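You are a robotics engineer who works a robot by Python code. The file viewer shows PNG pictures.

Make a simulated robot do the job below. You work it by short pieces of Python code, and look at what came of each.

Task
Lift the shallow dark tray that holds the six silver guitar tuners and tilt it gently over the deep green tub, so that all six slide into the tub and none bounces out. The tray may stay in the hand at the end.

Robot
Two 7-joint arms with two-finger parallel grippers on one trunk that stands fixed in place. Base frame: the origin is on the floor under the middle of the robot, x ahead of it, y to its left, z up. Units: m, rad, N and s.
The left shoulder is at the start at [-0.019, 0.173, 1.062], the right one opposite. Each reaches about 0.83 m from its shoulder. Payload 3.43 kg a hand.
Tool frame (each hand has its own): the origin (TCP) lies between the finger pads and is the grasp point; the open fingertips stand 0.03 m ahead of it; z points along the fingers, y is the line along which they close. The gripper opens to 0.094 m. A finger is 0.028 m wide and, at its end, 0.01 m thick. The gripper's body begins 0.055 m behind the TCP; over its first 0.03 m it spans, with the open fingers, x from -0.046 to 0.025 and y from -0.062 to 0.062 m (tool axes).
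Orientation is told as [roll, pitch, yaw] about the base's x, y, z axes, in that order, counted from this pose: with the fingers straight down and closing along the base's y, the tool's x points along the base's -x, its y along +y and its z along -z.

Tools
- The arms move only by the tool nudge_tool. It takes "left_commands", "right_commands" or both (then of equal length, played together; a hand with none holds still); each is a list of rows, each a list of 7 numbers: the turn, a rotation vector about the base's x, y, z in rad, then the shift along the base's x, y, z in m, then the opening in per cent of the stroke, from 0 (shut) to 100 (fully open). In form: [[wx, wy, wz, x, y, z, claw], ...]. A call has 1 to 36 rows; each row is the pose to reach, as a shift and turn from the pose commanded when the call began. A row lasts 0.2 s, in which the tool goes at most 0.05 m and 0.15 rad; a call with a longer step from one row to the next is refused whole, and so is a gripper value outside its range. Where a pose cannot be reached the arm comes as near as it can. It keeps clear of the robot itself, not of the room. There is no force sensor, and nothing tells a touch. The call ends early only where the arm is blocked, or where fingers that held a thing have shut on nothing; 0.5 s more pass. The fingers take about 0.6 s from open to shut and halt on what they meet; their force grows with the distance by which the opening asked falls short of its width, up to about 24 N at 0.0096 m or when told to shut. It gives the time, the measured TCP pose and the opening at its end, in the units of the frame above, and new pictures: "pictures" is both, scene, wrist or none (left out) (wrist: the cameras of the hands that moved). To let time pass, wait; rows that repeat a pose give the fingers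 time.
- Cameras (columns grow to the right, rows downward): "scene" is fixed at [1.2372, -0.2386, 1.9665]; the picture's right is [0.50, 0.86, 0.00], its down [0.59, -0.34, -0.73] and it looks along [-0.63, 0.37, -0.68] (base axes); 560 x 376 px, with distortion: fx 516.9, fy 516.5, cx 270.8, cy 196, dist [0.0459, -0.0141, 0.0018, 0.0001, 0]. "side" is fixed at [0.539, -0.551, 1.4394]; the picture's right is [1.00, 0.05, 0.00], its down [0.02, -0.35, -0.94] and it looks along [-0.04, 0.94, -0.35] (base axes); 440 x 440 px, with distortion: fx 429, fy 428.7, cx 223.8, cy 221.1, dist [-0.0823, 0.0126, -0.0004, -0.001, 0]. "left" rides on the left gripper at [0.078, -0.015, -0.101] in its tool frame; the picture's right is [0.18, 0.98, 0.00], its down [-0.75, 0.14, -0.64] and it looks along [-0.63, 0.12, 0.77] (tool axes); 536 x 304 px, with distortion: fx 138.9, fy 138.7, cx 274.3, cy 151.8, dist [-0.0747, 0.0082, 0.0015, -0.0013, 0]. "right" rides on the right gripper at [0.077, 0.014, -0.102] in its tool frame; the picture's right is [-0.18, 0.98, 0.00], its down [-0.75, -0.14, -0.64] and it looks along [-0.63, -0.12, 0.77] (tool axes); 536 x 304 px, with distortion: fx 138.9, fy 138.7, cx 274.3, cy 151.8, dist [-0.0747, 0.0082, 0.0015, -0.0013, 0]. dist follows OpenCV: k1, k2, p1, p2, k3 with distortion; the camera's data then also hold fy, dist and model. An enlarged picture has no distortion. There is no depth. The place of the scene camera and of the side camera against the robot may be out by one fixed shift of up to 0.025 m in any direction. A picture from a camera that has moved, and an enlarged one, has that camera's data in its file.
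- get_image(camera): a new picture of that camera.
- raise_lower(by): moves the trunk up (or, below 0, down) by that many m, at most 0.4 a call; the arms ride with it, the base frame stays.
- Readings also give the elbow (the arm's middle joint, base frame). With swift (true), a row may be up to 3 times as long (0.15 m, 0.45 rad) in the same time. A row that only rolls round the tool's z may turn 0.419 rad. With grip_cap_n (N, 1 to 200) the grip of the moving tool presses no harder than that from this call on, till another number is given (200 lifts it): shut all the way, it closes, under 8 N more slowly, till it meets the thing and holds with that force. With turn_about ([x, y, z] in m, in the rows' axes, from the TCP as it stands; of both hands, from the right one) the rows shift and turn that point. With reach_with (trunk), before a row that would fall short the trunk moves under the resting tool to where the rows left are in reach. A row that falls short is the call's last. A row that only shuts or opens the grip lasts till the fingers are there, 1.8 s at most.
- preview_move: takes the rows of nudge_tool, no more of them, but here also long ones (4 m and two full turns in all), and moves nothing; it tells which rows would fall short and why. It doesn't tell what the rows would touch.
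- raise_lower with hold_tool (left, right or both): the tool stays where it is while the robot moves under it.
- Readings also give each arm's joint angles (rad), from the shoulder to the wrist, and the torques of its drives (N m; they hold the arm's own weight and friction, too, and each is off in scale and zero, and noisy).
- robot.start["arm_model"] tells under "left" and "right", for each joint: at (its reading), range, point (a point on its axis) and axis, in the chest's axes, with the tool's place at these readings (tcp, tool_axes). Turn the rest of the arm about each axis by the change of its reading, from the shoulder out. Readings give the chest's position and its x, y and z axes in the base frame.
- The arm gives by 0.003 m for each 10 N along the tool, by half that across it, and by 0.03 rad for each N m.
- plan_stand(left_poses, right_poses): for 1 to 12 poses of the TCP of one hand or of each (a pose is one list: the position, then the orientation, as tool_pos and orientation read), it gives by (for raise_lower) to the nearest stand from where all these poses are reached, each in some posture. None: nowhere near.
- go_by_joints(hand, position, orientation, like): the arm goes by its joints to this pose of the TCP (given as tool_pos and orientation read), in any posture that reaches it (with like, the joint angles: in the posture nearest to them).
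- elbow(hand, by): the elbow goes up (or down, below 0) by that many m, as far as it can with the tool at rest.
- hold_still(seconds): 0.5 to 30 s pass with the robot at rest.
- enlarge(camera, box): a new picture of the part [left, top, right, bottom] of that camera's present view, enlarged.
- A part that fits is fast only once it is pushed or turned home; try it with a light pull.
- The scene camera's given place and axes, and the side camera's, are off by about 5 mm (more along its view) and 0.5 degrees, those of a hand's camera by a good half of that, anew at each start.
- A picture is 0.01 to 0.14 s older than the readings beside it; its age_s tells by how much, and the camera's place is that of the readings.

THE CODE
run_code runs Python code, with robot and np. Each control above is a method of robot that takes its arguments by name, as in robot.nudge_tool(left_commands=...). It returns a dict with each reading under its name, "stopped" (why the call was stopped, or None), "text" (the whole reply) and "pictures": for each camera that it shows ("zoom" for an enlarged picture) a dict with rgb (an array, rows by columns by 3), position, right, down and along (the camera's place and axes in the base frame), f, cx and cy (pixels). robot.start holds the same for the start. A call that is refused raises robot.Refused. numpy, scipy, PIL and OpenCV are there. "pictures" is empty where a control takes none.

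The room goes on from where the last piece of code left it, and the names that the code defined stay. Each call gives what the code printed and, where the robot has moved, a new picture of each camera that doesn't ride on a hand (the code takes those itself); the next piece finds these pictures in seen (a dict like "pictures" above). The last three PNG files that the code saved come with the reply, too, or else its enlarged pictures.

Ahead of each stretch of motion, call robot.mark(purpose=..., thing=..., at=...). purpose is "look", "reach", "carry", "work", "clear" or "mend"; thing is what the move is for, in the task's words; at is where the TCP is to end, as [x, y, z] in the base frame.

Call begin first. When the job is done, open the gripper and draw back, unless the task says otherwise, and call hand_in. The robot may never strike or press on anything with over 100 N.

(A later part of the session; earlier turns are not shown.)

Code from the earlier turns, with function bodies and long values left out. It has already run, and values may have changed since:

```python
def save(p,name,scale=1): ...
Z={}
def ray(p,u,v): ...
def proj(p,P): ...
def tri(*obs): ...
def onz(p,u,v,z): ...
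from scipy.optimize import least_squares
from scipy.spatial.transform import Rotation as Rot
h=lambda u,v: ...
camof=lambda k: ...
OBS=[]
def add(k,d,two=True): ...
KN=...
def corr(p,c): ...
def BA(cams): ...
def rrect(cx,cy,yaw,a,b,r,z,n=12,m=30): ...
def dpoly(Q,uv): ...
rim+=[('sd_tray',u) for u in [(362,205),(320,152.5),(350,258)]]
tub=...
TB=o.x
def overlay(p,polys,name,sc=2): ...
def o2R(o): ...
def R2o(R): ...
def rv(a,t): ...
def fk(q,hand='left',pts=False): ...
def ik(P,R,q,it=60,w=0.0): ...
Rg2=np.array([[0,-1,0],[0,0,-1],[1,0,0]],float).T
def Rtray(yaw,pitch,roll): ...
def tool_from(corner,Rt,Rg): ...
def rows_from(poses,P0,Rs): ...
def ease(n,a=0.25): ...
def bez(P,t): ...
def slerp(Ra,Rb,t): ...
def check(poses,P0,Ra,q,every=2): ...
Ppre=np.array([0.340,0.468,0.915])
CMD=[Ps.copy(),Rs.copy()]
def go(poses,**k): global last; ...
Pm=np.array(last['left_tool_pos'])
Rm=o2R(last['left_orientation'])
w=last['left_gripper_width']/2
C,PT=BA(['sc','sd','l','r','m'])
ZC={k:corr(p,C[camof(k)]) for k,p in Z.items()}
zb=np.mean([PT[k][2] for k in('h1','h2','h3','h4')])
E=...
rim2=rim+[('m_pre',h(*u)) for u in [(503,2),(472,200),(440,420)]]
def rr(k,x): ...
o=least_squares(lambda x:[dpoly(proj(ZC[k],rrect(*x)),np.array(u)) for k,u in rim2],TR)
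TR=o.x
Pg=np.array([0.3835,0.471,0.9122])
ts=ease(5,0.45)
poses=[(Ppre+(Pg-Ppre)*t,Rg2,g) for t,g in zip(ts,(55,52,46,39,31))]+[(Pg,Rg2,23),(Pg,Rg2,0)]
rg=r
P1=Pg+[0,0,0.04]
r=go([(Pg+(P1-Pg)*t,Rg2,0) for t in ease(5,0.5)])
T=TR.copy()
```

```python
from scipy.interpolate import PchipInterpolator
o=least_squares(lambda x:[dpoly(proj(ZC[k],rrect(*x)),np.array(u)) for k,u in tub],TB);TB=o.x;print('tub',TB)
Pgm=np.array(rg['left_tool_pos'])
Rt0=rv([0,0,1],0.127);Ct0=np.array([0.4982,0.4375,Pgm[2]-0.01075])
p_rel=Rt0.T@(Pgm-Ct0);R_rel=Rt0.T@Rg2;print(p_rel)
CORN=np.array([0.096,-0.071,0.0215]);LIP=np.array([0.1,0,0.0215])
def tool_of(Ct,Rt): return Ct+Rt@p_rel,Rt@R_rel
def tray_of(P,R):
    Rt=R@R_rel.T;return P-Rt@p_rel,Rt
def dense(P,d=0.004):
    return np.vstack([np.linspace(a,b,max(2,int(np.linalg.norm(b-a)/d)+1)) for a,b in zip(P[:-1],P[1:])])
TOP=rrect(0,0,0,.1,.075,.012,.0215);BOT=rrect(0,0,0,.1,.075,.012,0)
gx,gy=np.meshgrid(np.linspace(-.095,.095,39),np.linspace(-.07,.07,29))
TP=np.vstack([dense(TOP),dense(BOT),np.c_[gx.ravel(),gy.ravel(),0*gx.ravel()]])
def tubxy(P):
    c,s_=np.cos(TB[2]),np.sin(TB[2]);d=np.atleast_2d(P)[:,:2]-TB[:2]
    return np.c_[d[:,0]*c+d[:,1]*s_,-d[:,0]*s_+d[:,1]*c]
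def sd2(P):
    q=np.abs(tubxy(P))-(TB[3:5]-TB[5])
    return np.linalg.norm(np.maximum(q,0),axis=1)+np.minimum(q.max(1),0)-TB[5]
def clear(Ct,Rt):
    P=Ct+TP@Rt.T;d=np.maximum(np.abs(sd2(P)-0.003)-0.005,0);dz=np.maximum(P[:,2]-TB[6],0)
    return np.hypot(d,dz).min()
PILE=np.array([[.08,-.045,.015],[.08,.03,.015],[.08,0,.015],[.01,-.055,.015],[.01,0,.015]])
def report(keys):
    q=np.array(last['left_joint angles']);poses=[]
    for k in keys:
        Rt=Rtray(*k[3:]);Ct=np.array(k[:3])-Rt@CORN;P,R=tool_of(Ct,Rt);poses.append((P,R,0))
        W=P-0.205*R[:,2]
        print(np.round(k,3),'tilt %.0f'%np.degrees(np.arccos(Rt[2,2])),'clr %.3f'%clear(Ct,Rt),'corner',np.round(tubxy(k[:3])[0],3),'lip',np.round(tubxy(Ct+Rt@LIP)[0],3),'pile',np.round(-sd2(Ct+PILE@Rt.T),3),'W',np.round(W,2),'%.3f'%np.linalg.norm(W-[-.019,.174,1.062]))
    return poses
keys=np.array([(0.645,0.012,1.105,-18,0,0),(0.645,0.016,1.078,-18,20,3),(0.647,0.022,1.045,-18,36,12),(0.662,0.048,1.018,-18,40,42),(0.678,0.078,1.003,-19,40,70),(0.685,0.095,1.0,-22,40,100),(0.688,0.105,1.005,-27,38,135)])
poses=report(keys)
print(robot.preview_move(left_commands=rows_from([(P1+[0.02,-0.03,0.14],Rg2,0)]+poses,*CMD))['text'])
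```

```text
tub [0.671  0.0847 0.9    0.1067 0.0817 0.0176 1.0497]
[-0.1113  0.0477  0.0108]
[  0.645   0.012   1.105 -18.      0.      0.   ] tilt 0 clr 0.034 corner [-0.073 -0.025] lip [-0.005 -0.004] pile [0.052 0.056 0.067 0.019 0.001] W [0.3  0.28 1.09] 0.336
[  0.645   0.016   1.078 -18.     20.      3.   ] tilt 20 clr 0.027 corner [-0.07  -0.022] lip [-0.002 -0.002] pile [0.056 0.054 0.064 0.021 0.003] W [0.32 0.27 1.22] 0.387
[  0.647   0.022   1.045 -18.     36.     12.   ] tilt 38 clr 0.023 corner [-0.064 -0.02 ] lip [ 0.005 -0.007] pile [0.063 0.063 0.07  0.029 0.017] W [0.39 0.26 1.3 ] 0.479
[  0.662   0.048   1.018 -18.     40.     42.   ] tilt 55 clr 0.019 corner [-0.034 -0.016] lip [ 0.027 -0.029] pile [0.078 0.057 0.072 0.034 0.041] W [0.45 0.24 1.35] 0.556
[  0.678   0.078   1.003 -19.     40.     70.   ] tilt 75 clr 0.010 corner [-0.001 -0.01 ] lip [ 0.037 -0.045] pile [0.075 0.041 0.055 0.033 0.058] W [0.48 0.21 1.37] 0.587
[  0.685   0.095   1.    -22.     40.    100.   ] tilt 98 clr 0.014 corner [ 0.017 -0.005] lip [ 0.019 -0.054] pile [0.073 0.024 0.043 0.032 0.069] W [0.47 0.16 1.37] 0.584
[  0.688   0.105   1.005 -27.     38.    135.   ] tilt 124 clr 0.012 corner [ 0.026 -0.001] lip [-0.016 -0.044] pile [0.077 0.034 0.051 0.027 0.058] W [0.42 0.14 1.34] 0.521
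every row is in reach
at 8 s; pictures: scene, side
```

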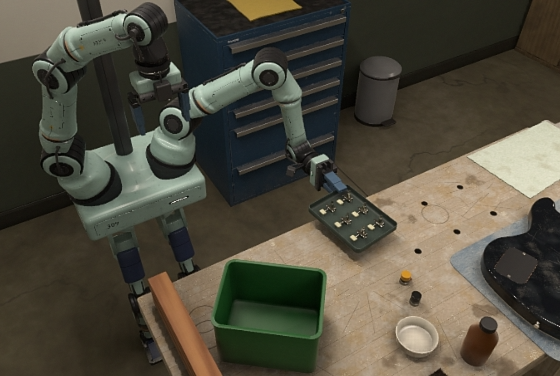

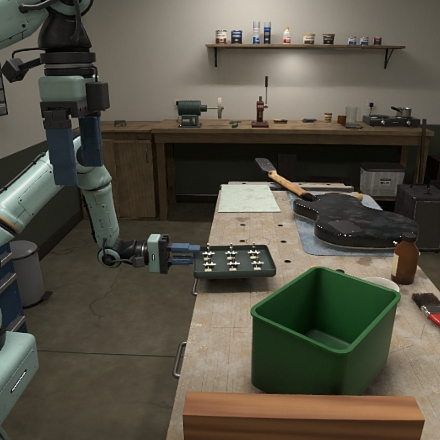

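```python
keys=np.array([(0.648,0.011,1.110,-18,0,0),(0.648,0.015,1.080,-18,20,3),(0.649,0.022,1.048,-18,36,12),(0.660,0.050,1.024,-18,40,42),(0.671,0.080,1.012,-19,39,70),(0.679,0.097,1.008,-22,39,100),(0.685,0.107,1.015,-27,37,135)])
pz=report(keys)
Pe,Re,_=pz[0]
ctrl=[P1,P1+[0.0,0,0.15],Pe+[-0.05,0.14,0.015],Pe]
tt=np.linspace(0,1,300);pp=np.array([bez(ctrl,t) for t in tt]);L=np.r_[0,np.cumsum(np.linalg.norm(np.diff(pp,axis=0),axis=1))];L/=L[-1]
carry=[]
for u in ease(16,0.35):
    t=np.interp(u,L,tt);carry.append((bez(ctrl,t),slerp(Rg2,Re,u),0))
print([round(clear(*tray_of(P,R)),3) for P,R,g in carry])
check(carry,*CMD,np.array(last['left_joint angles']))
print(robot.preview_move(left_commands=rows_from(carry+pz[1:],*CMD))['text'])
```

```text
[  0.648   0.011   1.11  -18.      0.      0.   ] tilt 0 clr 0.039 corner [-0.072 -0.028] lip [-0.004 -0.007] pile [0.053 0.059 0.07  0.02  0.004] W [0.3  0.28 1.1 ] 0.339
[  0.648   0.015   1.08  -18.     20.      3.   ] tilt 20 clr 0.029 corner [-0.069 -0.025] lip [-0.001 -0.005] pile [0.057 0.057 0.067 0.024 0.006] W [0.32 0.27 1.22] 0.390
[  0.649   0.022   1.048 -18.     36.     12.   ] tilt 38 clr 0.026 corner [-0.063 -0.022] lip [ 0.006 -0.009] pile [0.064 0.064 0.071 0.031 0.018] W [0.39 0.26 1.31] 0.482
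[  0.66    0.05    1.024 -18.     40.     42.   ] tilt 55 clr 0.022 corner [-0.034 -0.013] lip [ 0.027 -0.026] pile [0.081 0.056 0.074 0.031 0.039] W [0.45 0.24 1.36] 0.558
[  0.671   0.08    1.012 -19.     39.     70.   ] tilt 75 clr 0.010 corner [-0.004 -0.003] lip [ 0.034 -0.037] pile [0.081 0.049 0.062 0.025 0.05 ] W [0.47 0.21 1.37] 0.579
[  0.679   0.097   1.008 -22.     39.    100.   ] tilt 98 clr 0.014 corner [0.015 0.001] lip [ 0.016 -0.047] pile [0.079 0.031 0.05  0.025 0.061] W [0.46 0.17 1.38] 0.576
[  0.685   0.107   1.015 -27.     37.    135.   ] tilt 124 clr 0.016 corner [0.026 0.003] lip [-0.016 -0.04 ] pile [0.081 0.039 0.056 0.022 0.053] W [0.41 0.14 1.35] 0.517
[np.float64(0.17), np.float64(0.167), np.float64(0.16), np.float64(0.148), np.float64(0.128), np.float64(0.101), np.float64(0.074), np.float64(0.053), np.float64(0.041), np.float64(0.042), np.float64(0.044), np.float64(0.043), np.float64(0.042), np.float64(0.04), np.float64(0.039), np.float64(0.039)]
0 [0.3835 0.471  0.9567] step 0.005 0.005 [ 0.7   0.57 -0.35  2.09  2.16  1.51 -1.4 ] 0.0 w [0.178 0.472 0.957] 0.373
2 [0.3849 0.4674 0.9906] step 0.021 0.024 [ 0.68  0.47 -0.36  2.11  2.1   1.45 -1.33] 0.0 w [0.18  0.476 0.991] 0.369
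4 [0.3933 0.445  1.0425] step 0.031 0.035 [ 0.61  0.31 -0.36  2.14  2.03  1.35 -1.25] 0.0 w [0.189 0.468 1.043] 0.361
6 [0.4112 0.3971 1.0812] step 0.032 0.037 [ 0.52  0.19 -0.31  2.19  2.02  1.23 -1.22] 0.0 w [0.21  0.435 1.081] 0.347
8 [0.4327 0.3389 1.0989] step 0.032 0.037 [ 0.42  0.14 -0.24  2.24  2.07  1.13 -1.25] 0.0 w [0.234 0.391 1.099] 0.336
10 [0.4549 0.2784 1.1041] step 0.032 0.037 [ 0.32  0.16 -0.16  2.25  2.16  1.06 -1.32] 0.0 w [0.261 0.345 1.104] 0.331
12 [0.4746 0.2241 1.1025] step 0.027 0.031 [ 0.24  0.21 -0.09  2.25  2.25  1.02 -1.39] 0.0 w [0.285 0.303 1.102] 0.333
14 [0.486  0.1922 1.0997] step 0.013 0.015 [ 0.19  0.25 -0.06  2.23  2.3   1.   -1.43] 0.0 w [0.3   0.279 1.1  ] 0.338
15 [0.4876 0.1879 1.0993] step 0.005 0.005 [ 0.18  0.26 -0.05  2.22  2.31  1.   -1.43] 0.0 w [0.302 0.276 1.099] 0.339
every row is in reach
every row is in reach
at 8 s; pictures: scene, side
```

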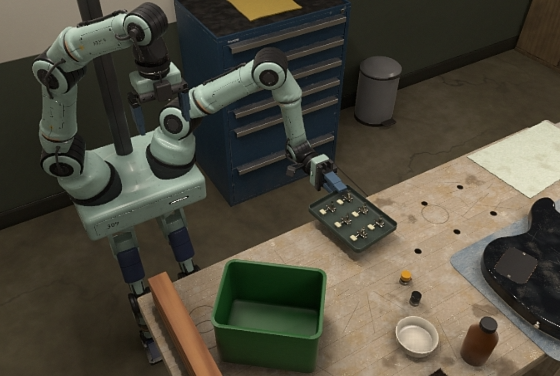

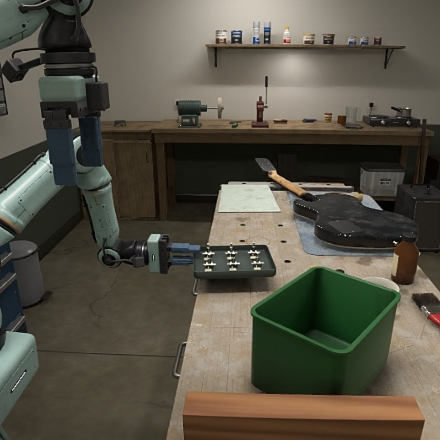

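```python
robot.mark(purpose='carry',thing='shallow dark tray',at=Pe.tolist())
r=go(carry)
def look(sdbox=[190,170,410,390],scbox=[160,205,370,350],wbox=[200,70,360,160]):
    Ct,Rt=tray_of(np.array(last['left_tool_pos']),o2R(last['left_orientation']))
    print('tilt',np.degrees(np.arccos(Rt[2,2])),'clear',clear(Ct,Rt))
    Z['m_n']=robot.enlarge(camera='left',box=wbox)['pictures']['zoom']
    Z['sd_n']=robot.enlarge(camera='side',box=sdbox)['pictures']['zoom']
    Z['sc_n']=robot.enlarge(camera='scene',box=scbox)['pictures']['zoom']
    save(Z['m_n'],'a.png',2)
    pol=[Ct+TOP@Rt.T,rrect(*TB)]
    overlay(corr(Z['sd_n'],C['sd']),pol,'b.png');overlay(corr(Z['sc_n'],C['sc']),pol,'c.png')
look()
for k in keys[3:]:
    for dz in (0,0.01):
        Rt=Rtray(*k[3:]);print(k,dz,[round(float(clear(k[:3]+np.array([0.783*d,-0.622*d,dz])-Rt@CORN,Rt)),3) for d in (-0.005,0,0.005,0.01,0.015)])
```

```text
time: 11.7
left_tool_pos: [0.489, 0.1875, 1.0995]
left_orientation: [-1.568, -0.004, 1.127]
left_gripper_width: 0.0215
left_joint angles: [0.185, 0.255, -0.056, 2.224, 2.302, 0.995, -1.431]
left_joint torques: [-4.0, -11.56, 3.54, -5.85, 0.33, 2.17, 0.03]
left_elbow: [0.112, 0.2963, 1.3297]
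right_tool_pos: [0.2957, 0.0299, 1.31]
right_orientation: [0.001, 0.001, 0.0]
right_gripper_width: 0.0942
right_joint angles: [-1.155, 0.473, -0.492, 0.906, -0.103, 1.984, 0.646]
right_joint torques: [-2.81, -9.18, 0.47, -6.98, 0.05, 0.13, 0.02]
right_elbow: [0.086, -0.1229, 1.3628]
left joints allow a turn about the tool's z of: [1.571, -4.538]
trunk travel left (down, up): [-0.335, 0.0]
chest position: [-0.0486, 0.0004, 1.0643]
chest axes: [[0.9978, 0.0, -0.0669], [0.0, 1.0, 0.0], [0.0669, 0.0, 0.9978]]
stopped None err [ 0.0014 -0.0004  0.0002] [ 0.0048  0.0008 -0.0026]
tilt 0.2796327656307912 clear 0.03819204125566844
[  0.66    0.05    1.024 -18.     40.     42.   ] 0 [0.018, 0.022, 0.025, 0.028, 0.031]
[  0.66    0.05    1.024 -18.     40.     42.   ] 0.01 [0.026, 0.029, 0.033, 0.036, 0.039]
[  0.671   0.08    1.012 -19.     39.     70.   ] 0 [0.007, 0.01, 0.014, 0.017, 0.02]
[  0.671   0.08    1.012 -19.     39.     70.   ] 0.01 [0.015, 0.018, 0.021, 0.024, 0.028]
[  0.679   0.097   1.008 -22.     39.    100.   ] 0 [0.011, 0.014, 0.018, 0.021, 0.02]
[  0.679   0.097   1.008 -22.     39.    100.   ] 0.01 [0.019, 0.022, 0.025, 0.029, 0.026]
[  0.685   0.107   1.015 -27.     37.    135.   ] 0 [0.013, 0.016, 0.019, 0.022, 0.02]
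[  0.685   0.107   1.015 -27.     37.    135.   ] 0.01 [0.021, 0.024, 0.027, 0.03, 0.027]
at 12 s; pictures: scene, side, a.png, b.png, c.png
```

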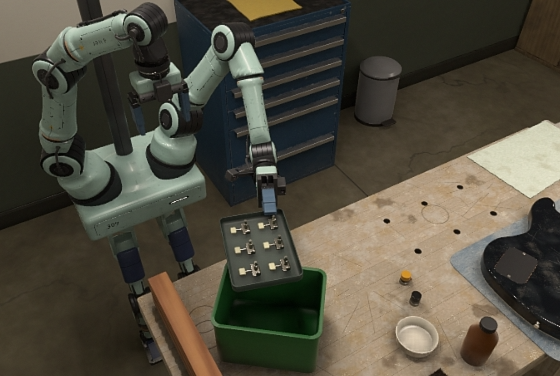

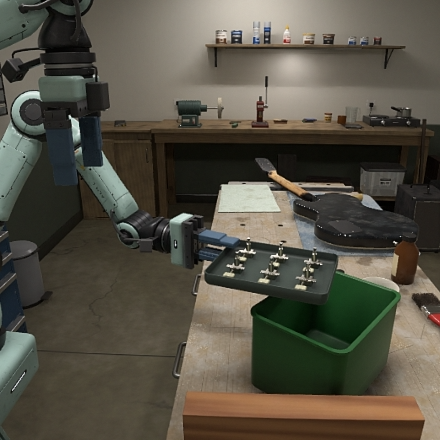

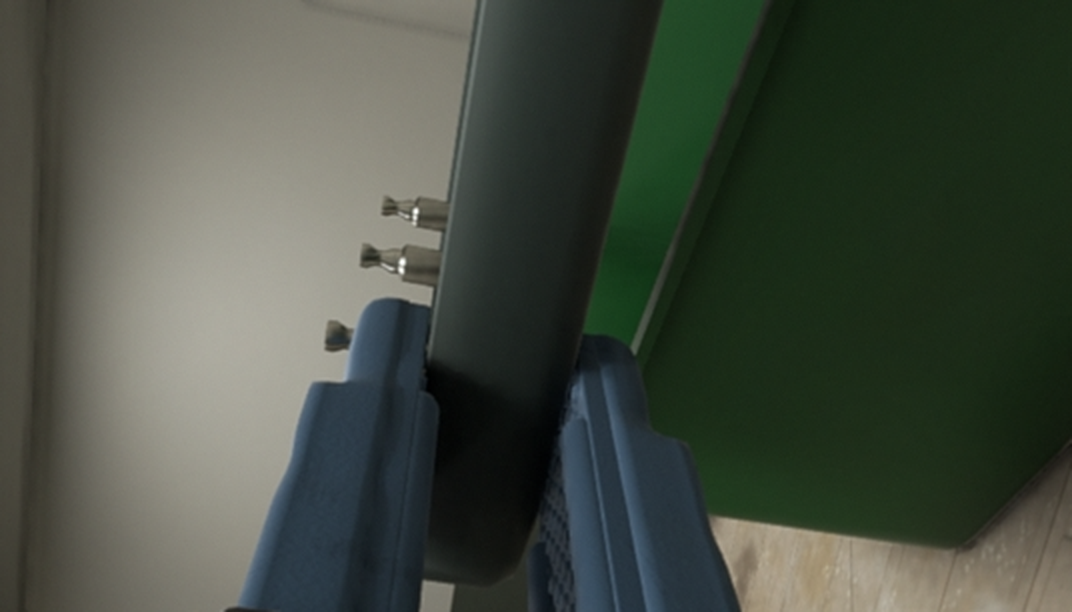

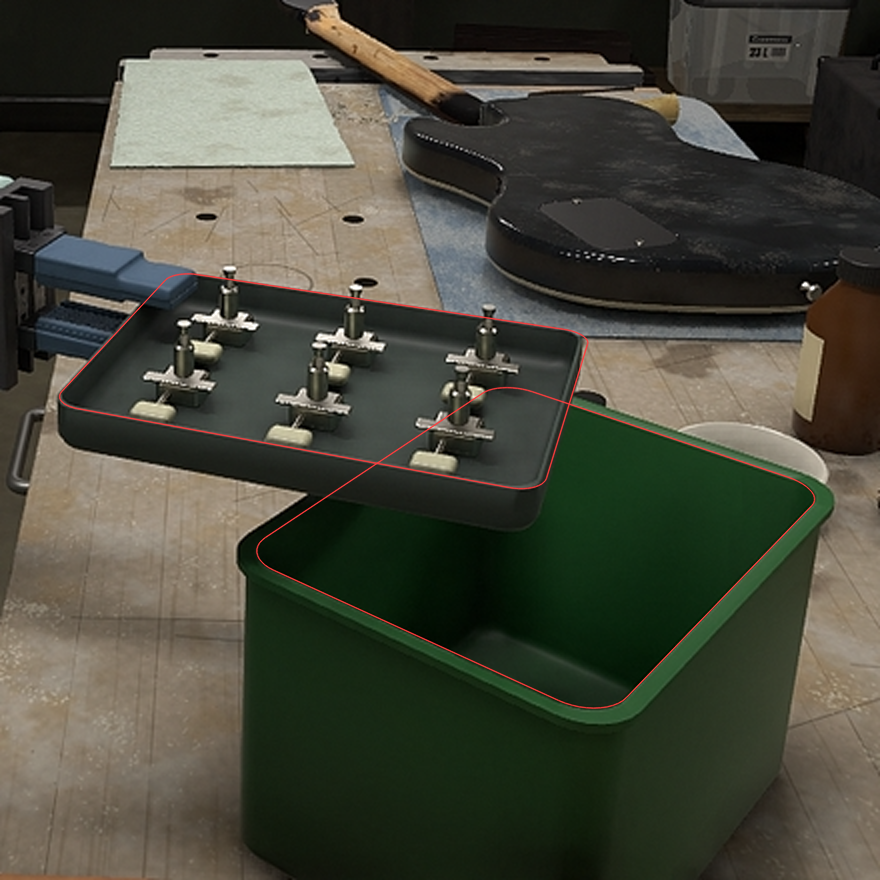

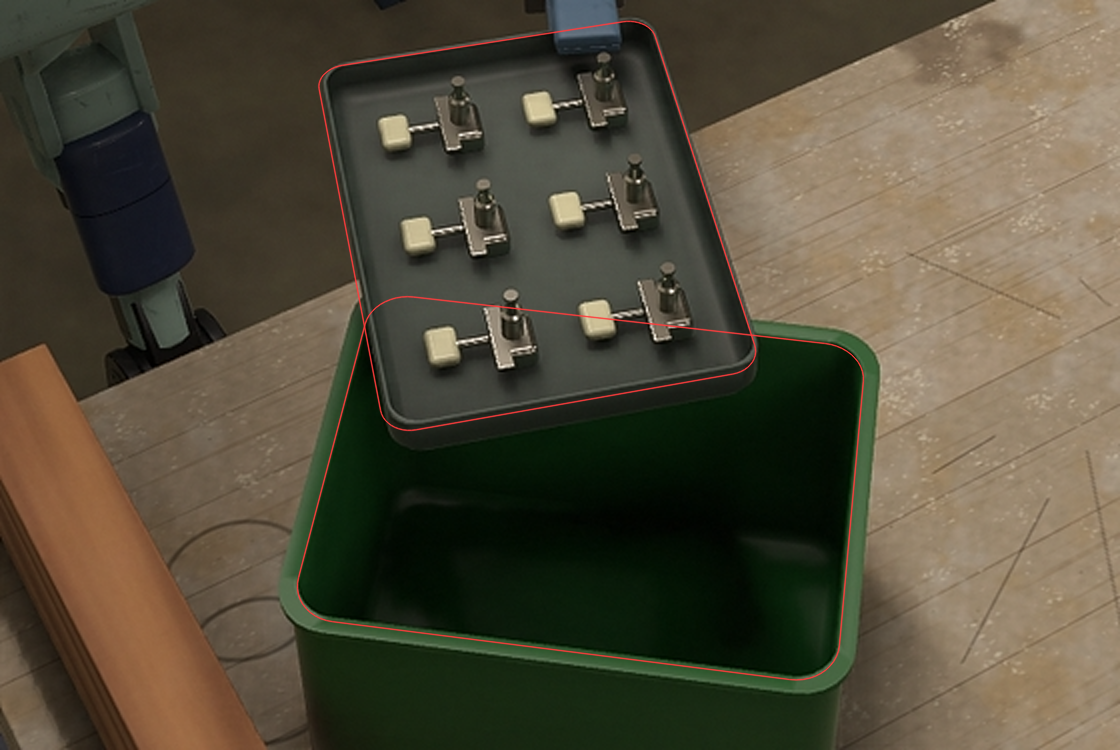

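```python
def path(keys,n,a=0.2):
    keys=np.array(keys,float)
    Rk=[Rtray(*k[3:]) for k in keys]
    S=np.r_[0,np.cumsum([Rot.from_matrix(b@a_.T).magnitude() for a_,b in zip(Rk[:-1],Rk[1:])])]
    f=PchipInterpolator(S/S[-1],keys);out=[]
    for u in ease(n,a):
        k=f(min(u,1));Rt=Rtray(*k[3:]);out.append((*tool_of(k[:3]-Rt@CORN,Rt),0))
    print('clear',[round(float(clear(*tray_of(P,R))),3) for P,R,g in out])
    return out
K1=[(0.648,0.011,1.110,-18,0,0),(0.649,0.016,1.080,-18,20,3),(0.651,0.023,1.050,-18,35,12),(0.660,0.042,1.030,-18,39,35)]
t1=path(K1,22)
pv=robot.preview_move(left_commands=rows_from(t1,*CMD))['text'];print(pv)
if pv.startswith('every row'):
    robot.mark(purpose='work',thing='shallow dark tray',at=t1[-1][0].tolist())
    r=go(t1);look()
```

```text
clear [0.039, 0.038, 0.038, 0.037, 0.035, 0.033, 0.031, 0.03, 0.028, 0.027, 0.027, 0.027, 0.028, 0.027, 0.025, 0.024, 0.023, 0.023, 0.024, 0.026, 0.028, 0.027]
every row is in reach
time: 16.3
left_tool_pos: [0.5731, 0.1793, 1.2062]
left_orientation: [-0.753, -0.367, 0.748]
left_gripper_width: 0.0215
left_joint angles: [-0.202, 0.342, -0.154, 1.258, 0.117, 0.763, 0.469]
left_joint torques: [-5.12, -12.66, 2.94, -8.8, 0.59, -1.27, 0.07]
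left_elbow: [0.1407, 0.2532, 1.3344]
right_tool_pos: [0.2956, 0.0299, 1.3099]
right_orientation: [0.001, 0.001, 0.0]
right_gripper_width: 0.0942
right_joint angles: [-1.155, 0.473, -0.492, 0.906, -0.103, 1.984, 0.646]
right_joint torques: [-2.79, -9.27, 0.57, -6.85, -0.03, 0.14, 0.05]
right_elbow: [0.086, -0.1229, 1.3628]
left joints allow a turn about the tool's z of: [4.014, -2.793]
trunk travel left (down, up): [-0.335, 0.0]
chest position: [-0.0487, 0.0004, 1.0643]
chest axes: [[0.9978, 0.0, -0.0669], [0.0, 1.0, 0.0], [0.0669, 0.0, 0.9978]]
stopped None err [-0.0011  0.0007 -0.0003] [-0.0034  0.0022  0.0028]
tilt 50.33534269259366 clear 0.026756865694059034
at 16 s; pictures: scene, side, a.png, b.png, c.png
```

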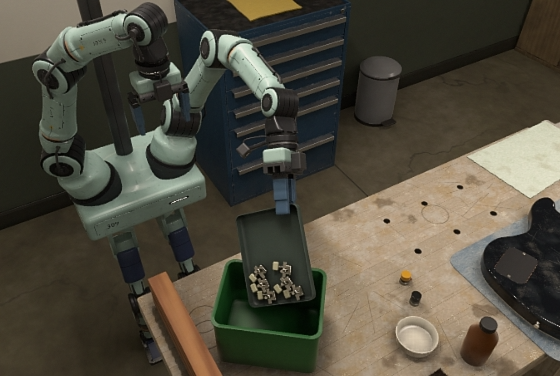

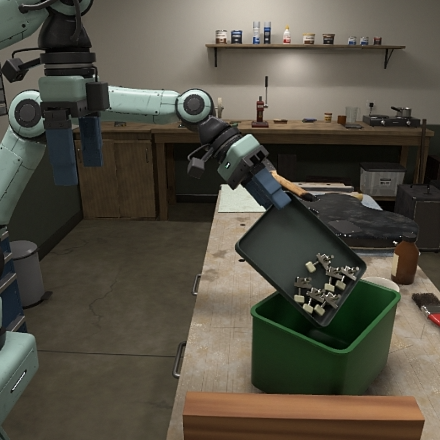

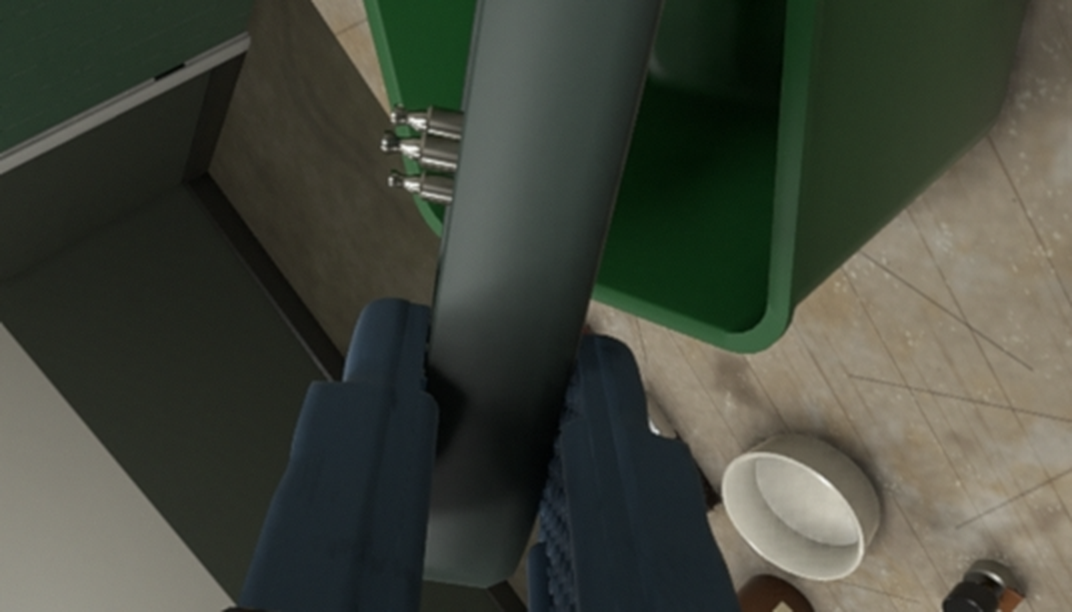

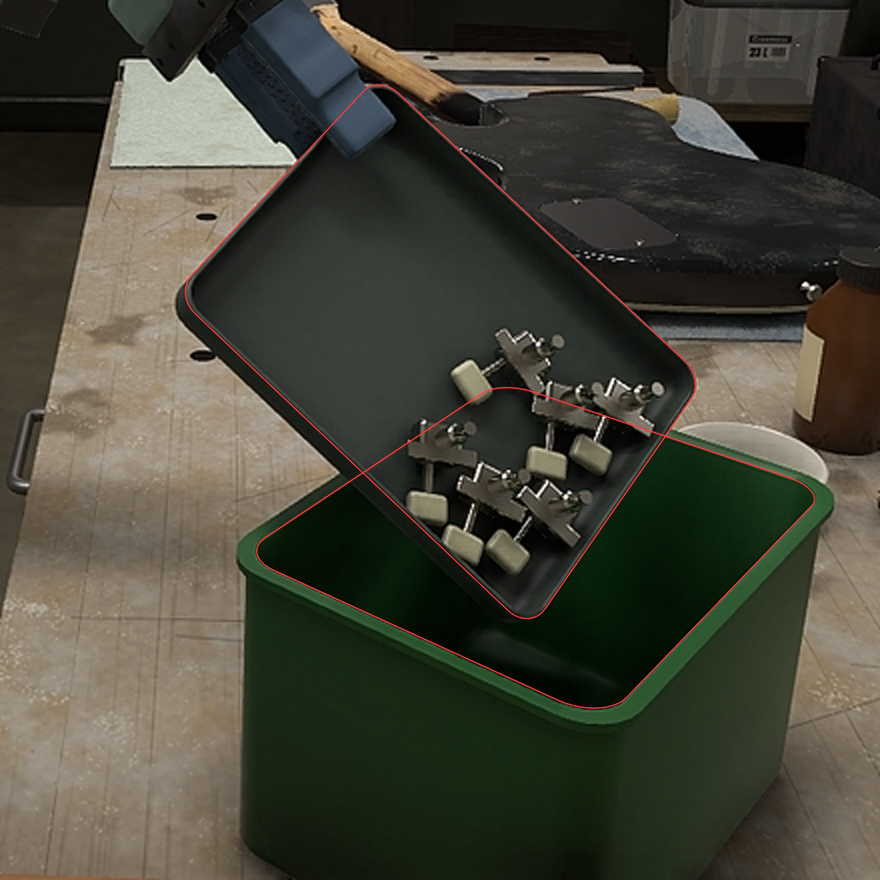

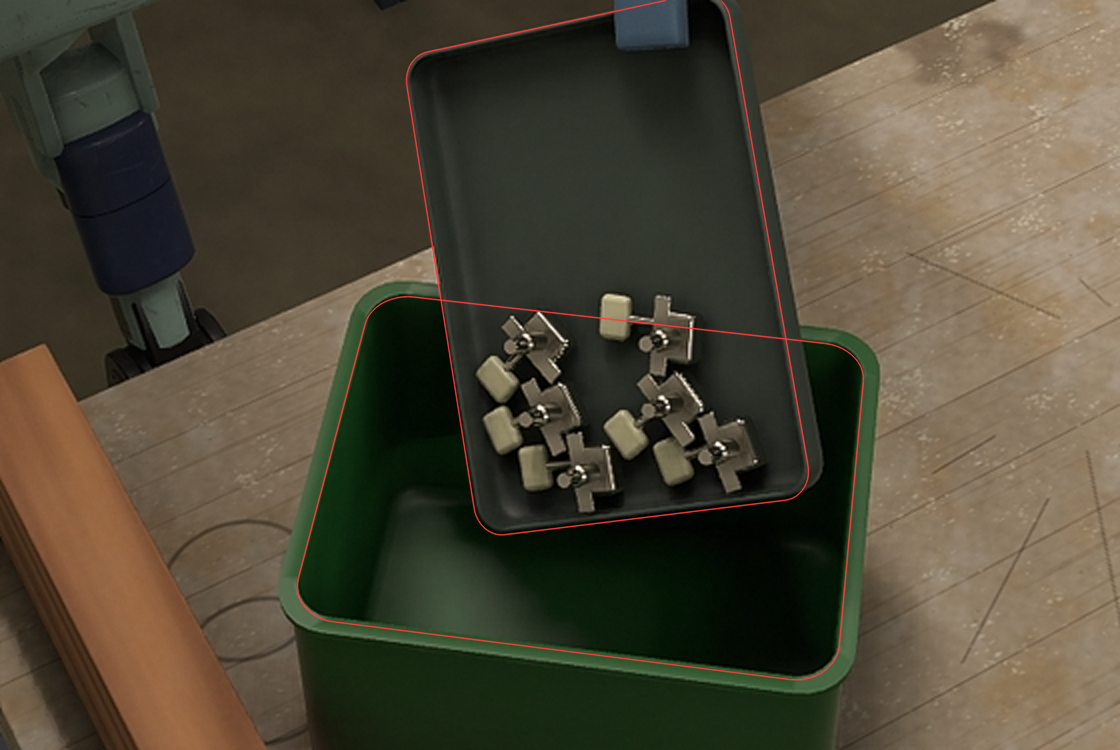

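```python
Ct,Rt=tray_of(np.array(last['left_tool_pos']),o2R(last['left_orientation']))
def ontray(p,u,v,hh=0.013):
    o,d=ray(p,u,v);o=Rt.T@(o-Ct);d=Rt.T@d;return o+d*(hh-o[2])/d[2]
PILE=np.array([ontray(corr(Z['sc_n'],C['sc']),*h(*u)) for u in [(535,345),(550,412),(585,473),(665,338),(670,403),(724,450)]]);print(PILE)
K2=[K1[-1],(0.673,0.068,1.022,-18,39,60),(0.680,0.088,1.016,-20,39,85),(0.684,0.098,1.015,-23,39,110)]
report(np.array(K2+[(0.688,0.105,1.018,-27,38,135)]))
t2=path(K2,24,0.12)
check(t2,*CMD,np.array(last['left_joint angles']),4)
```

```text
[[ 0.0267 -0.0391  0.013 ]
 [ 0.0544 -0.0373  0.013 ]
 [ 0.0806 -0.0259  0.013 ]
 [ 0.032   0.0198  0.013 ]
 [ 0.0577  0.0171  0.013 ]
 [ 0.0788  0.0371  0.013 ]]
[  0.66    0.042   1.03  -18.     39.     35.   ] tilt 50 clr 0.027 corner [-0.04  -0.018] lip [ 0.024 -0.025] pile [0.045 0.065 0.078 0.052 0.071 0.052] W [0.44 0.24 1.35] 0.544
[  0.673   0.068   1.022 -18.     39.     60.   ] tilt 67 clr 0.021 corner [-0.012 -0.012] lip [ 0.036 -0.039] pile [0.049 0.07  0.071 0.07  0.065 0.046] W [0.47 0.22 1.37] 0.579
[  0.68    0.088   1.016 -20.     39.     85.   ] tilt 86 clr 0.019 corner [ 0.008 -0.005] lip [ 0.029 -0.048] pile [0.051 0.072 0.065 0.075 0.058 0.031] W [0.47 0.19 1.39] 0.589
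[  0.684   0.098   1.015 -23.     39.    110.   ] tilt 105 clr 0.022 corner [ 0.019 -0.002] lip [ 0.007 -0.052] pile [0.052 0.074 0.062 0.068 0.051 0.021] W [0.46 0.15 1.38] 0.573
[  0.688   0.105   1.018 -27.     38.    135.   ] tilt 124 clr 0.022 corner [ 0.026 -0.001] lip [-0.016 -0.044] pile [0.049 0.072 0.065 0.075 0.058 0.03 ] W [0.42 0.14 1.36] 0.528
clear [0.027, 0.026, 0.025, 0.024, 0.023, 0.023, 0.022, 0.021, 0.021, 0.02, 0.02, 0.019, 0.019, 0.019, 0.019, 0.02, 0.02, 0.021, 0.022, 0.023, 0.022, 0.022, 0.022, 0.022]
0 [0.5756 0.1784 1.2075] step 0.002 0.017 [-0.2   0.35 -0.15  1.24  0.11  0.77  0.45] 0.0 w [0.441 0.244 1.347] 0.546
4 [0.5912 0.1726 1.2201] step 0.005 0.062 [-0.21  0.42 -0.13  1.09  0.04  0.86  0.3 ] 0.0 w [0.458 0.234 1.363] 0.567
8 [0.6011 0.161  1.2302] step 0.004 0.061 [-0.23  0.48 -0.11  0.97 -0.04  0.93  0.13] 0.0 w [0.468 0.217 1.376] 0.581
12 [0.6055 0.1474 1.2356] step 0.004 0.063 [-0.25  0.52 -0.08  0.91 -0.1   0.96 -0.06] 0.0 w [0.473 0.2   1.383] 0.588
16 [0.6037 0.1305 1.2384] step 0.005 0.062 [-0.27  0.52 -0.06  0.92 -0.17  0.96 -0.24] 0.0 w [0.471 0.18  1.387] 0.588
20 [0.5962 0.113  1.2371] step 0.005 0.062 [-0.3   0.49 -0.03  0.99 -0.24  0.92 -0.41] 0.0 w [0.462 0.161 1.385] 0.579
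23 [0.5906 0.1045 1.235 ] step 0.001 0.017 [-0.31  0.47 -0.02  1.05 -0.27  0.89 -0.49] 0.0 w [0.456 0.152 1.382] 0.573
every row is in reach
at 16 s; pictures: scene, side
```

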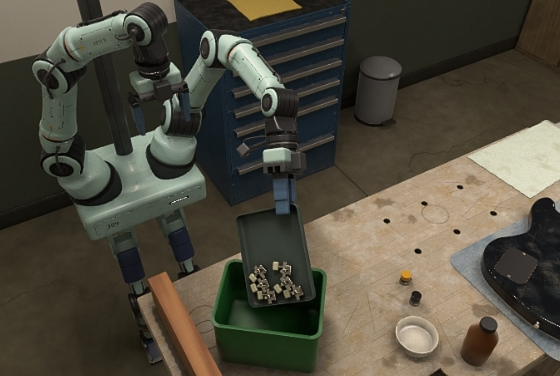

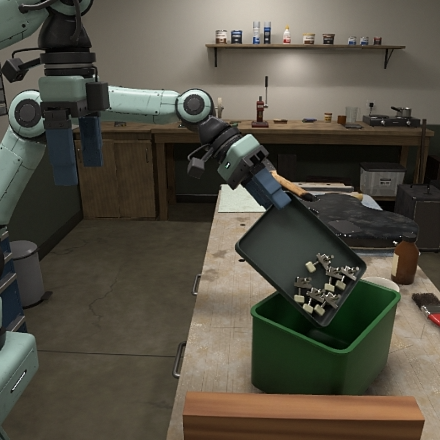

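```python
K2=[K1[-1],(0.671,0.068,1.025,-18,38,60),(0.676,0.089,1.022,-20,37,85),(0.679,0.100,1.020,-23,36,112)]
report(np.array(K2))
t2=path(K2,26,0.12)
pv=robot.preview_move(left_commands=rows_from(t2,*CMD))['text'];print(pv)
if pv.startswith('every row') and min(clear(*tray_of(P,R)) for P,R,g in t2)>0.014:
    robot.mark(purpose='work',thing='shallow dark tray',at=t2[-1][0].tolist())
    r=go(t2);look(wbox=[150,0,400,142])
```

```text
[  0.66    0.042   1.03  -18.     39.     35.   ] tilt 50 clr 0.027 corner [-0.04  -0.018] lip [ 0.024 -0.025] pile [0.045 0.065 0.078 0.052 0.071 0.052] W [0.44 0.24 1.35] 0.544
[  0.671   0.068   1.025 -18.     38.     60.   ] tilt 67 clr 0.021 corner [-0.013 -0.01 ] lip [ 0.035 -0.036] pile [0.046 0.067 0.073 0.069 0.067 0.048] W [0.46 0.22 1.37] 0.572
[  0.676   0.089   1.022 -20.     37.     85.   ] tilt 86 clr 0.019 corner [ 0.006 -0.001] lip [ 0.027 -0.043] pile [0.045 0.067 0.071 0.08  0.065 0.038] W [0.46 0.19 1.38] 0.575
[  0.679   0.1     1.02  -23.     36.    112.   ] tilt 108 clr 0.018 corner [0.017 0.003] lip [ 0.003 -0.044] pile [0.044 0.067 0.069 0.078 0.06  0.031] W [0.43 0.16 1.37] 0.547
clear [0.027, 0.026, 0.025, 0.024, 0.024, 0.023, 0.022, 0.021, 0.021, 0.02, 0.02, 0.019, 0.019, 0.019, 0.019, 0.019, 0.019, 0.019, 0.02, 0.02, 0.02, 0.02, 0.019, 0.019, 0.018, 0.018]
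every row is in reach
time: 22.0
left_tool_pos: [0.5734, 0.1065, 1.2347]
left_orientation: [0.419, -0.729, -0.923]
left_gripper_width: 0.0215
left_joint angles: [-0.305, 0.37, -0.005, 1.229, -0.305, 0.761, -0.489]
left_joint torques: [-4.15, -11.93, 2.94, -7.52, 0.11, -1.09, -0.08]
left_elbow: [0.144, 0.229, 1.3387]
right_tool_pos: [0.2955, 0.0299, 1.31]
right_orientation: [0.001, 0.001, 0.0]
right_gripper_width: 0.0942
right_joint angles: [-1.155, 0.473, -0.492, 0.906, -0.103, 1.984, 0.646]
right_joint torques: [-2.87, -9.23, 0.39, -6.96, -0.02, 0.1, 0.04]
right_elbow: [0.086, -0.1229, 1.3628]
left joints allow a turn about the tool's z of: [2.793, -4.014]
trunk travel left (down, up): [-0.335, 0.0]
chest position: [-0.0487, 0.0004, 1.0643]
chest axes: [[0.9978, 0.0, -0.0668], [0.0, 1.0, 0.0], [0.0668, 0.0, 0.9978]]
stopped None err [ 0.0005 -0.0011  0.0006] [0.0032 0.0036 0.0015]
tilt 107.6645307085158 clear 0.018870005264710523
at 22 s; pictures: scene, side, a.png, b.png, c.png
```

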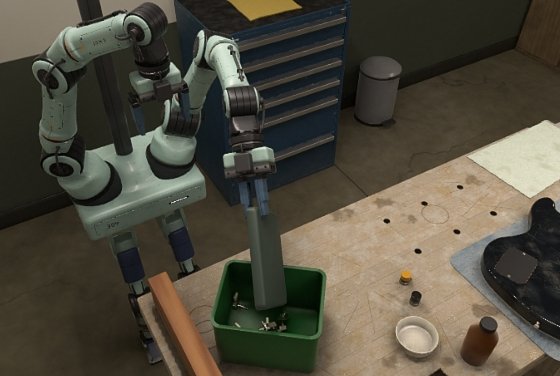

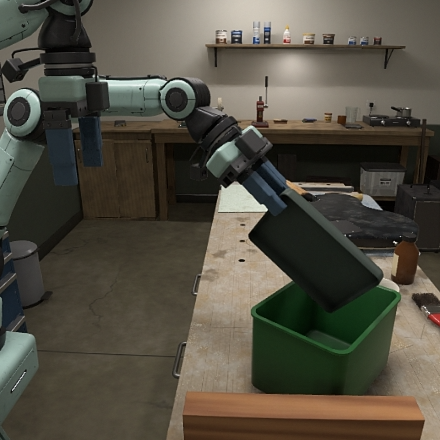

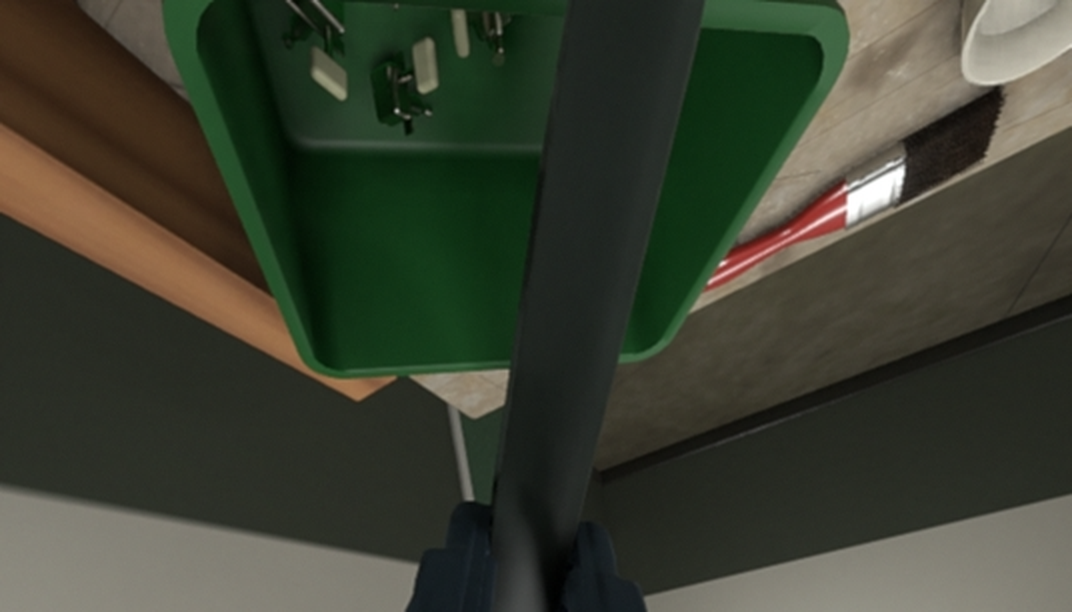

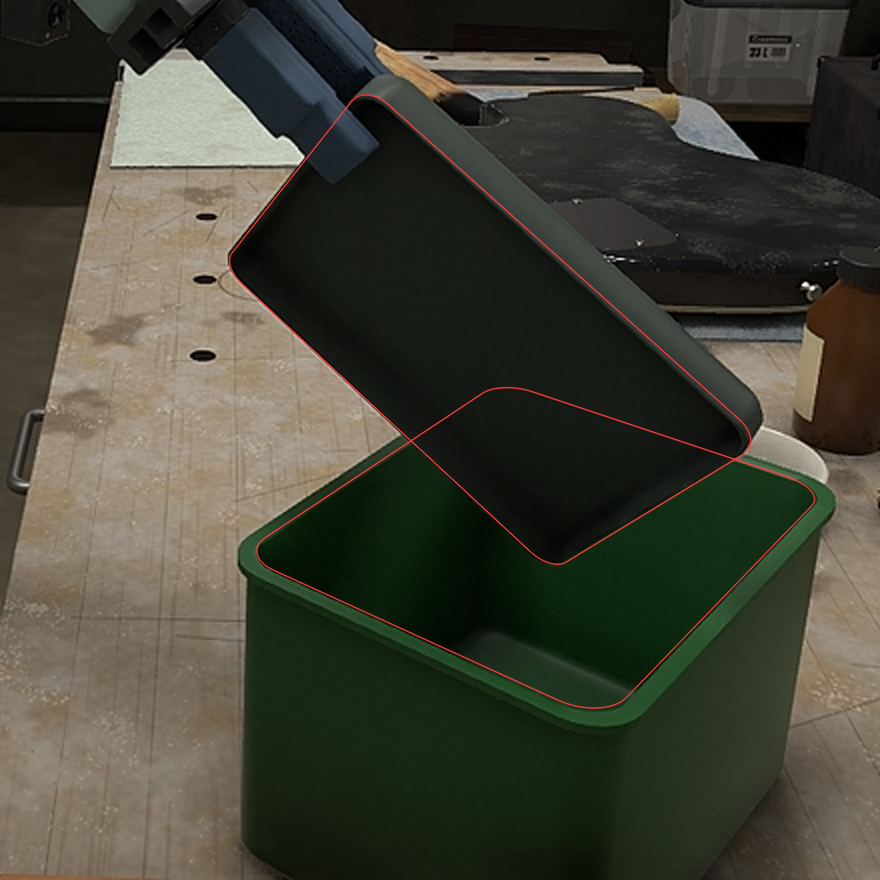

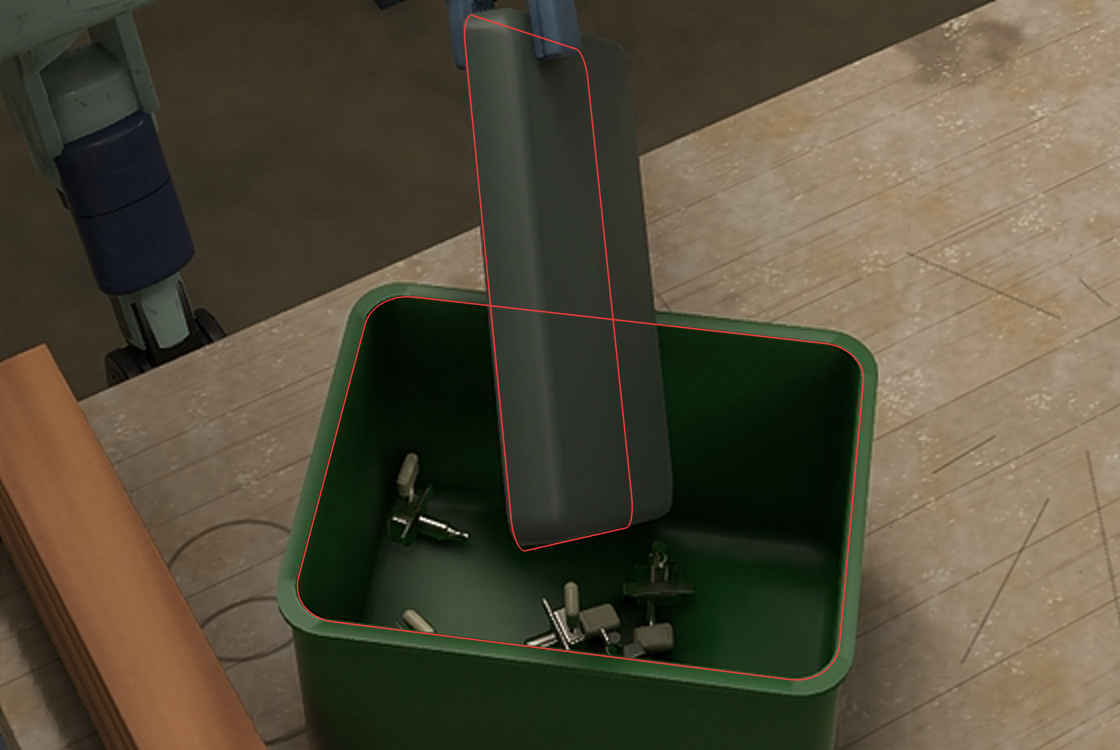

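```python
Z['sc_c']=robot.enlarge(camera='scene',box=[218,280,311,342])['pictures']['zoom']
Z['m_c']=robot.enlarge(camera='left',box=[200,0,300,57])['pictures']['zoom']
g=lambda p:(255*(p['rgb']/255.)**0.6).astype(np.uint8)
save(g(Z['sc_c']),'a.png',2);save(g(Z['m_c']),'b.png',2)
save(g(robot.get_image(camera='left')['pictures']['left']),'c.png',2)
for u in [(408,475),(417,622),(571,598),(600,618),(654,637),(634,652)]:print('sc',tubxy(onz(corr(Z['sc_n'],C['sc']),*h(*u),0.915)))
for u in [(328,72),(426,65),(460,32)]:print('wr',tubxy(onz(Z['m_n'],*h(*u),0.915)))
```

```text
sc [[-0.0984  0.0835]]
sc [[-0.0791  0.0063]]
sc [[-0.0129  0.0284]]
sc [[0.0014 0.02  ]]
sc [[0.0266 0.0138]]
sc [[0.0188 0.005 ]]
wr [[-0.074  -0.0291]]
wr [[-0.0228 -0.0241]]
wr [[-0.0051 -0.0098]]
at 22 s; pictures: a.png, b.png, c.png
```

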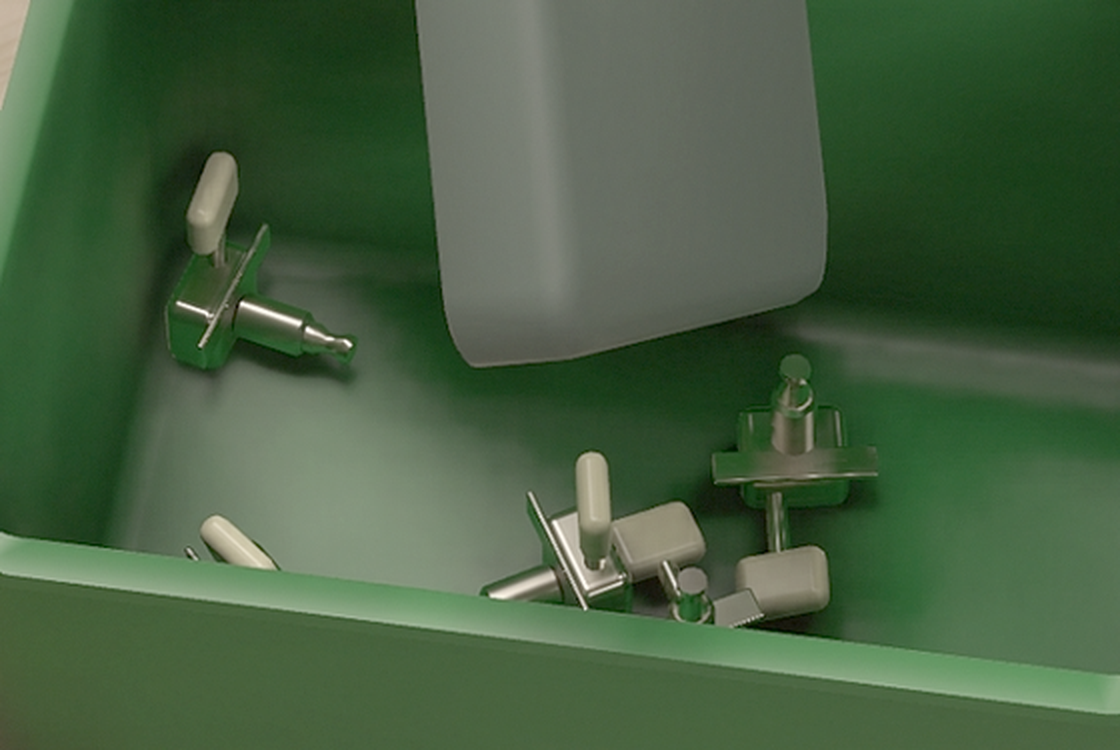

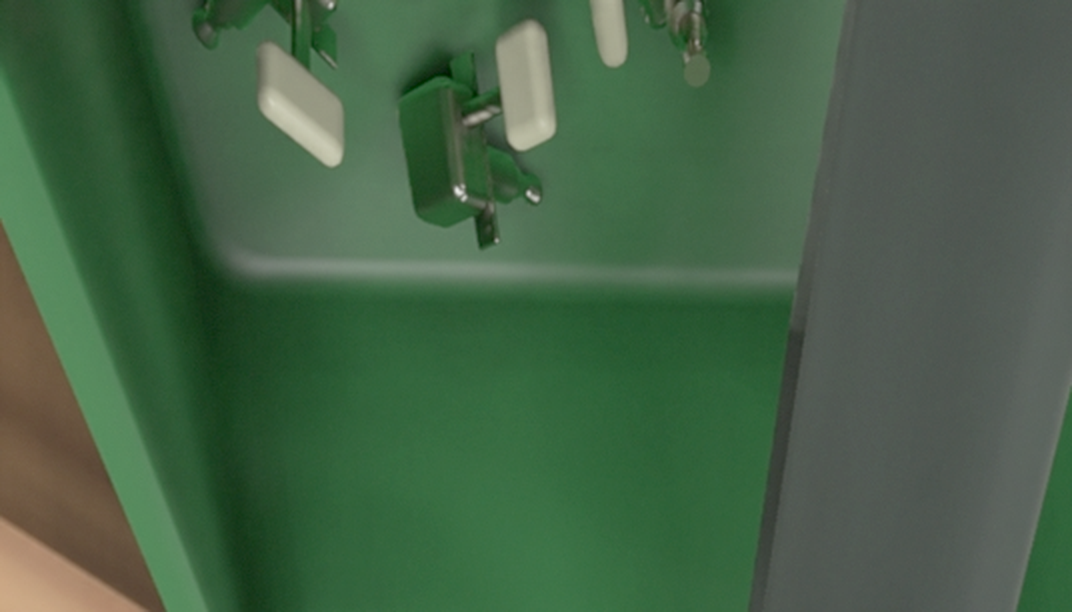

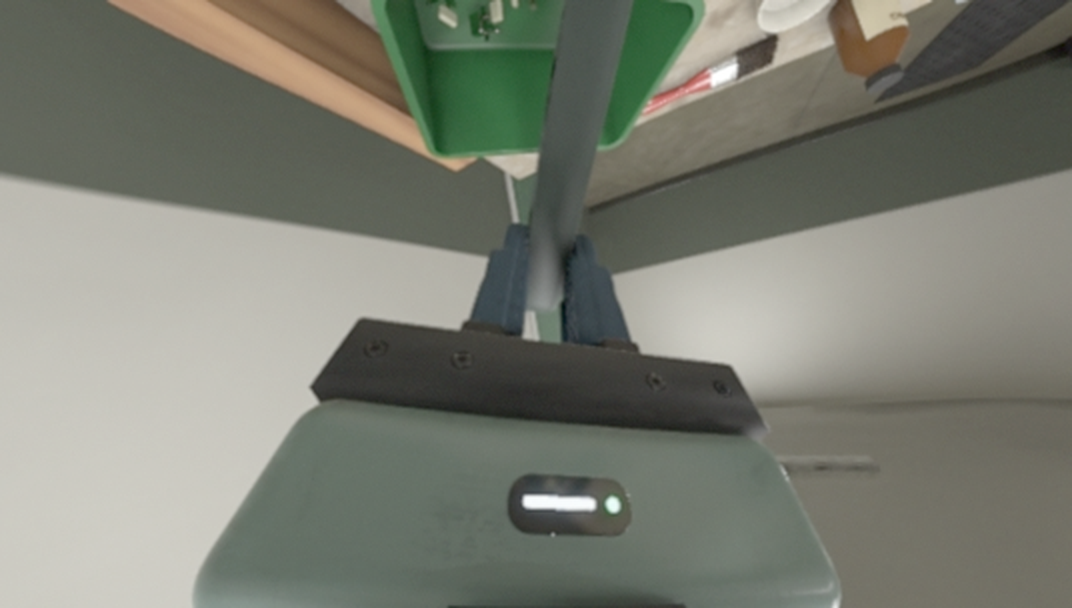

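```python
K3=[K2[-1],(0.672,0.098,1.075,-21,27,85),(0.645,0.085,1.115,-19,13,42),(0.615,0.075,1.15,-17,0,0)]
t3=path(K3,18,0.2)
check(t3,*CMD,np.array(last['left_joint angles']),3)
pv=robot.preview_move(left_commands=rows_from(t3,*CMD))['text']
if pv.startswith('every row') and min(clear(*tray_of(P,R)) for P,R,g_ in t3)>0.014:
    robot.mark(purpose='clear',thing='shallow dark tray',at=t3[-1][0].tolist())
    r=go(t3)
    Z['sc_n']=robot.enlarge(camera='scene',box=[190,245,350,355])['pictures']['zoom']
    overlay(corr(Z['sc_n'],C['sc']),[rrect(*TB)],'a.png')
    sc=corr(Z['sc_c'],C['sc'])
    print('left one',tri((sc,*h(208,522)),(Z['m_c'],*h(264,98))),'middle one',tri((sc,*h(596,525)),(Z['m_c'],*h(613,60))),'far one vs middle',tri((sc,*h(596,525)),(Z['m_c'],*h(545,130))))
```

```text
clear [0.021, 0.027, 0.036, 0.043, 0.047, 0.05, 0.052, 0.053, 0.054, 0.056, 0.058, 0.061, 0.064, 0.068, 0.071, 0.075, 0.078, 0.079]
0 [0.5726 0.1107 1.2377] step 0.005 0.029 [-0.3   0.36 -0.01  1.23 -0.29  0.75 -0.48] 0.0 w [0.429 0.161 1.376] 0.547
3 [0.5634 0.1479 1.2685] step 0.019 0.135 [-0.23  0.27 -0.01  1.27 -0.14  0.7  -0.32] 0.0 w [0.41  0.207 1.392] 0.542
6 [0.5414 0.1922 1.2703] step 0.017 0.135 [-0.08  0.13  0.01  1.46  0.19  0.54 -0.29] 0.0 w [0.377 0.262 1.371] 0.51
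9 [0.5106 0.2267 1.2438] step 0.018 0.136 [ 0.11  0.01  0.02  1.73  0.91  0.44 -0.66] 0.0 w [0.336 0.306 1.317] 0.456
12 [0.4813 0.2483 1.2025] step 0.019 0.135 [ 0.19 -0.03 -0.07  1.98  1.64  0.59 -1.09] 0.0 w [0.299 0.333 1.244] 0.4
15 [0.4573 0.2516 1.1538] step 0.017 0.120 [ 0.25  0.03 -0.13  2.19  2.    0.89 -1.2 ] 0.0 w [0.271 0.337 1.163] 0.348
17 [0.4515 0.2491 1.1392] step 0.004 0.029 [ 0.26  0.07 -0.14  2.24  2.07  0.99 -1.2 ] 0.0 w [0.265 0.333 1.139] 0.334
every row is in reach
time: 26.2
left_tool_pos: [0.4518, 0.2466, 1.138]
left_orientation: [-1.571, -0.002, 1.144]
left_gripper_width: 0.0215
left_joint angles: [0.246, 0.073, -0.157, 2.241, 2.068, 0.99, -1.206]
left_joint torques: [-2.52, -9.46, 2.59, -5.69, 0.35, 1.43, 0.1]
left_elbow: [0.057, 0.3, 1.3495]
right_tool_pos: [0.2955, 0.0299, 1.31]
right_orientation: [0.001, 0.001, 0.0]
right_gripper_width: 0.0942
right_joint angles: [-1.155, 0.473, -0.492, 0.906, -0.103, 1.984, 0.646]
right_joint torques: [-2.69, -9.26, 0.41, -6.71, -0.02, 0.1, 0.05]
right_elbow: [0.086, -0.1229, 1.3628]
left joints allow a turn about the tool's z of: [1.745, -4.189]
trunk travel left (down, up): [-0.335, 0.0]
chest position: [-0.0488, 0.0004, 1.0643]
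chest axes: [[0.9978, 0.0, -0.0667], [0.0, 1.0, 0.0], [0.0667, 0.0, 0.9978]]
stopped None err [ 0.0003 -0.0025 -0.0012] [ 0.0017 -0.001  -0.0031]
left one (array([0.6273, 0.0173, 0.9436]), [0.0001, 0.0001]) middle one (array([0.6646, 0.0794, 0.9438]), [0.0005, 0.0005]) far one vs middle (array([0.6647, 0.07  , 0.9509]), [0.0087, 0.0087])
at 26 s; pictures: scene, side, a.png
```

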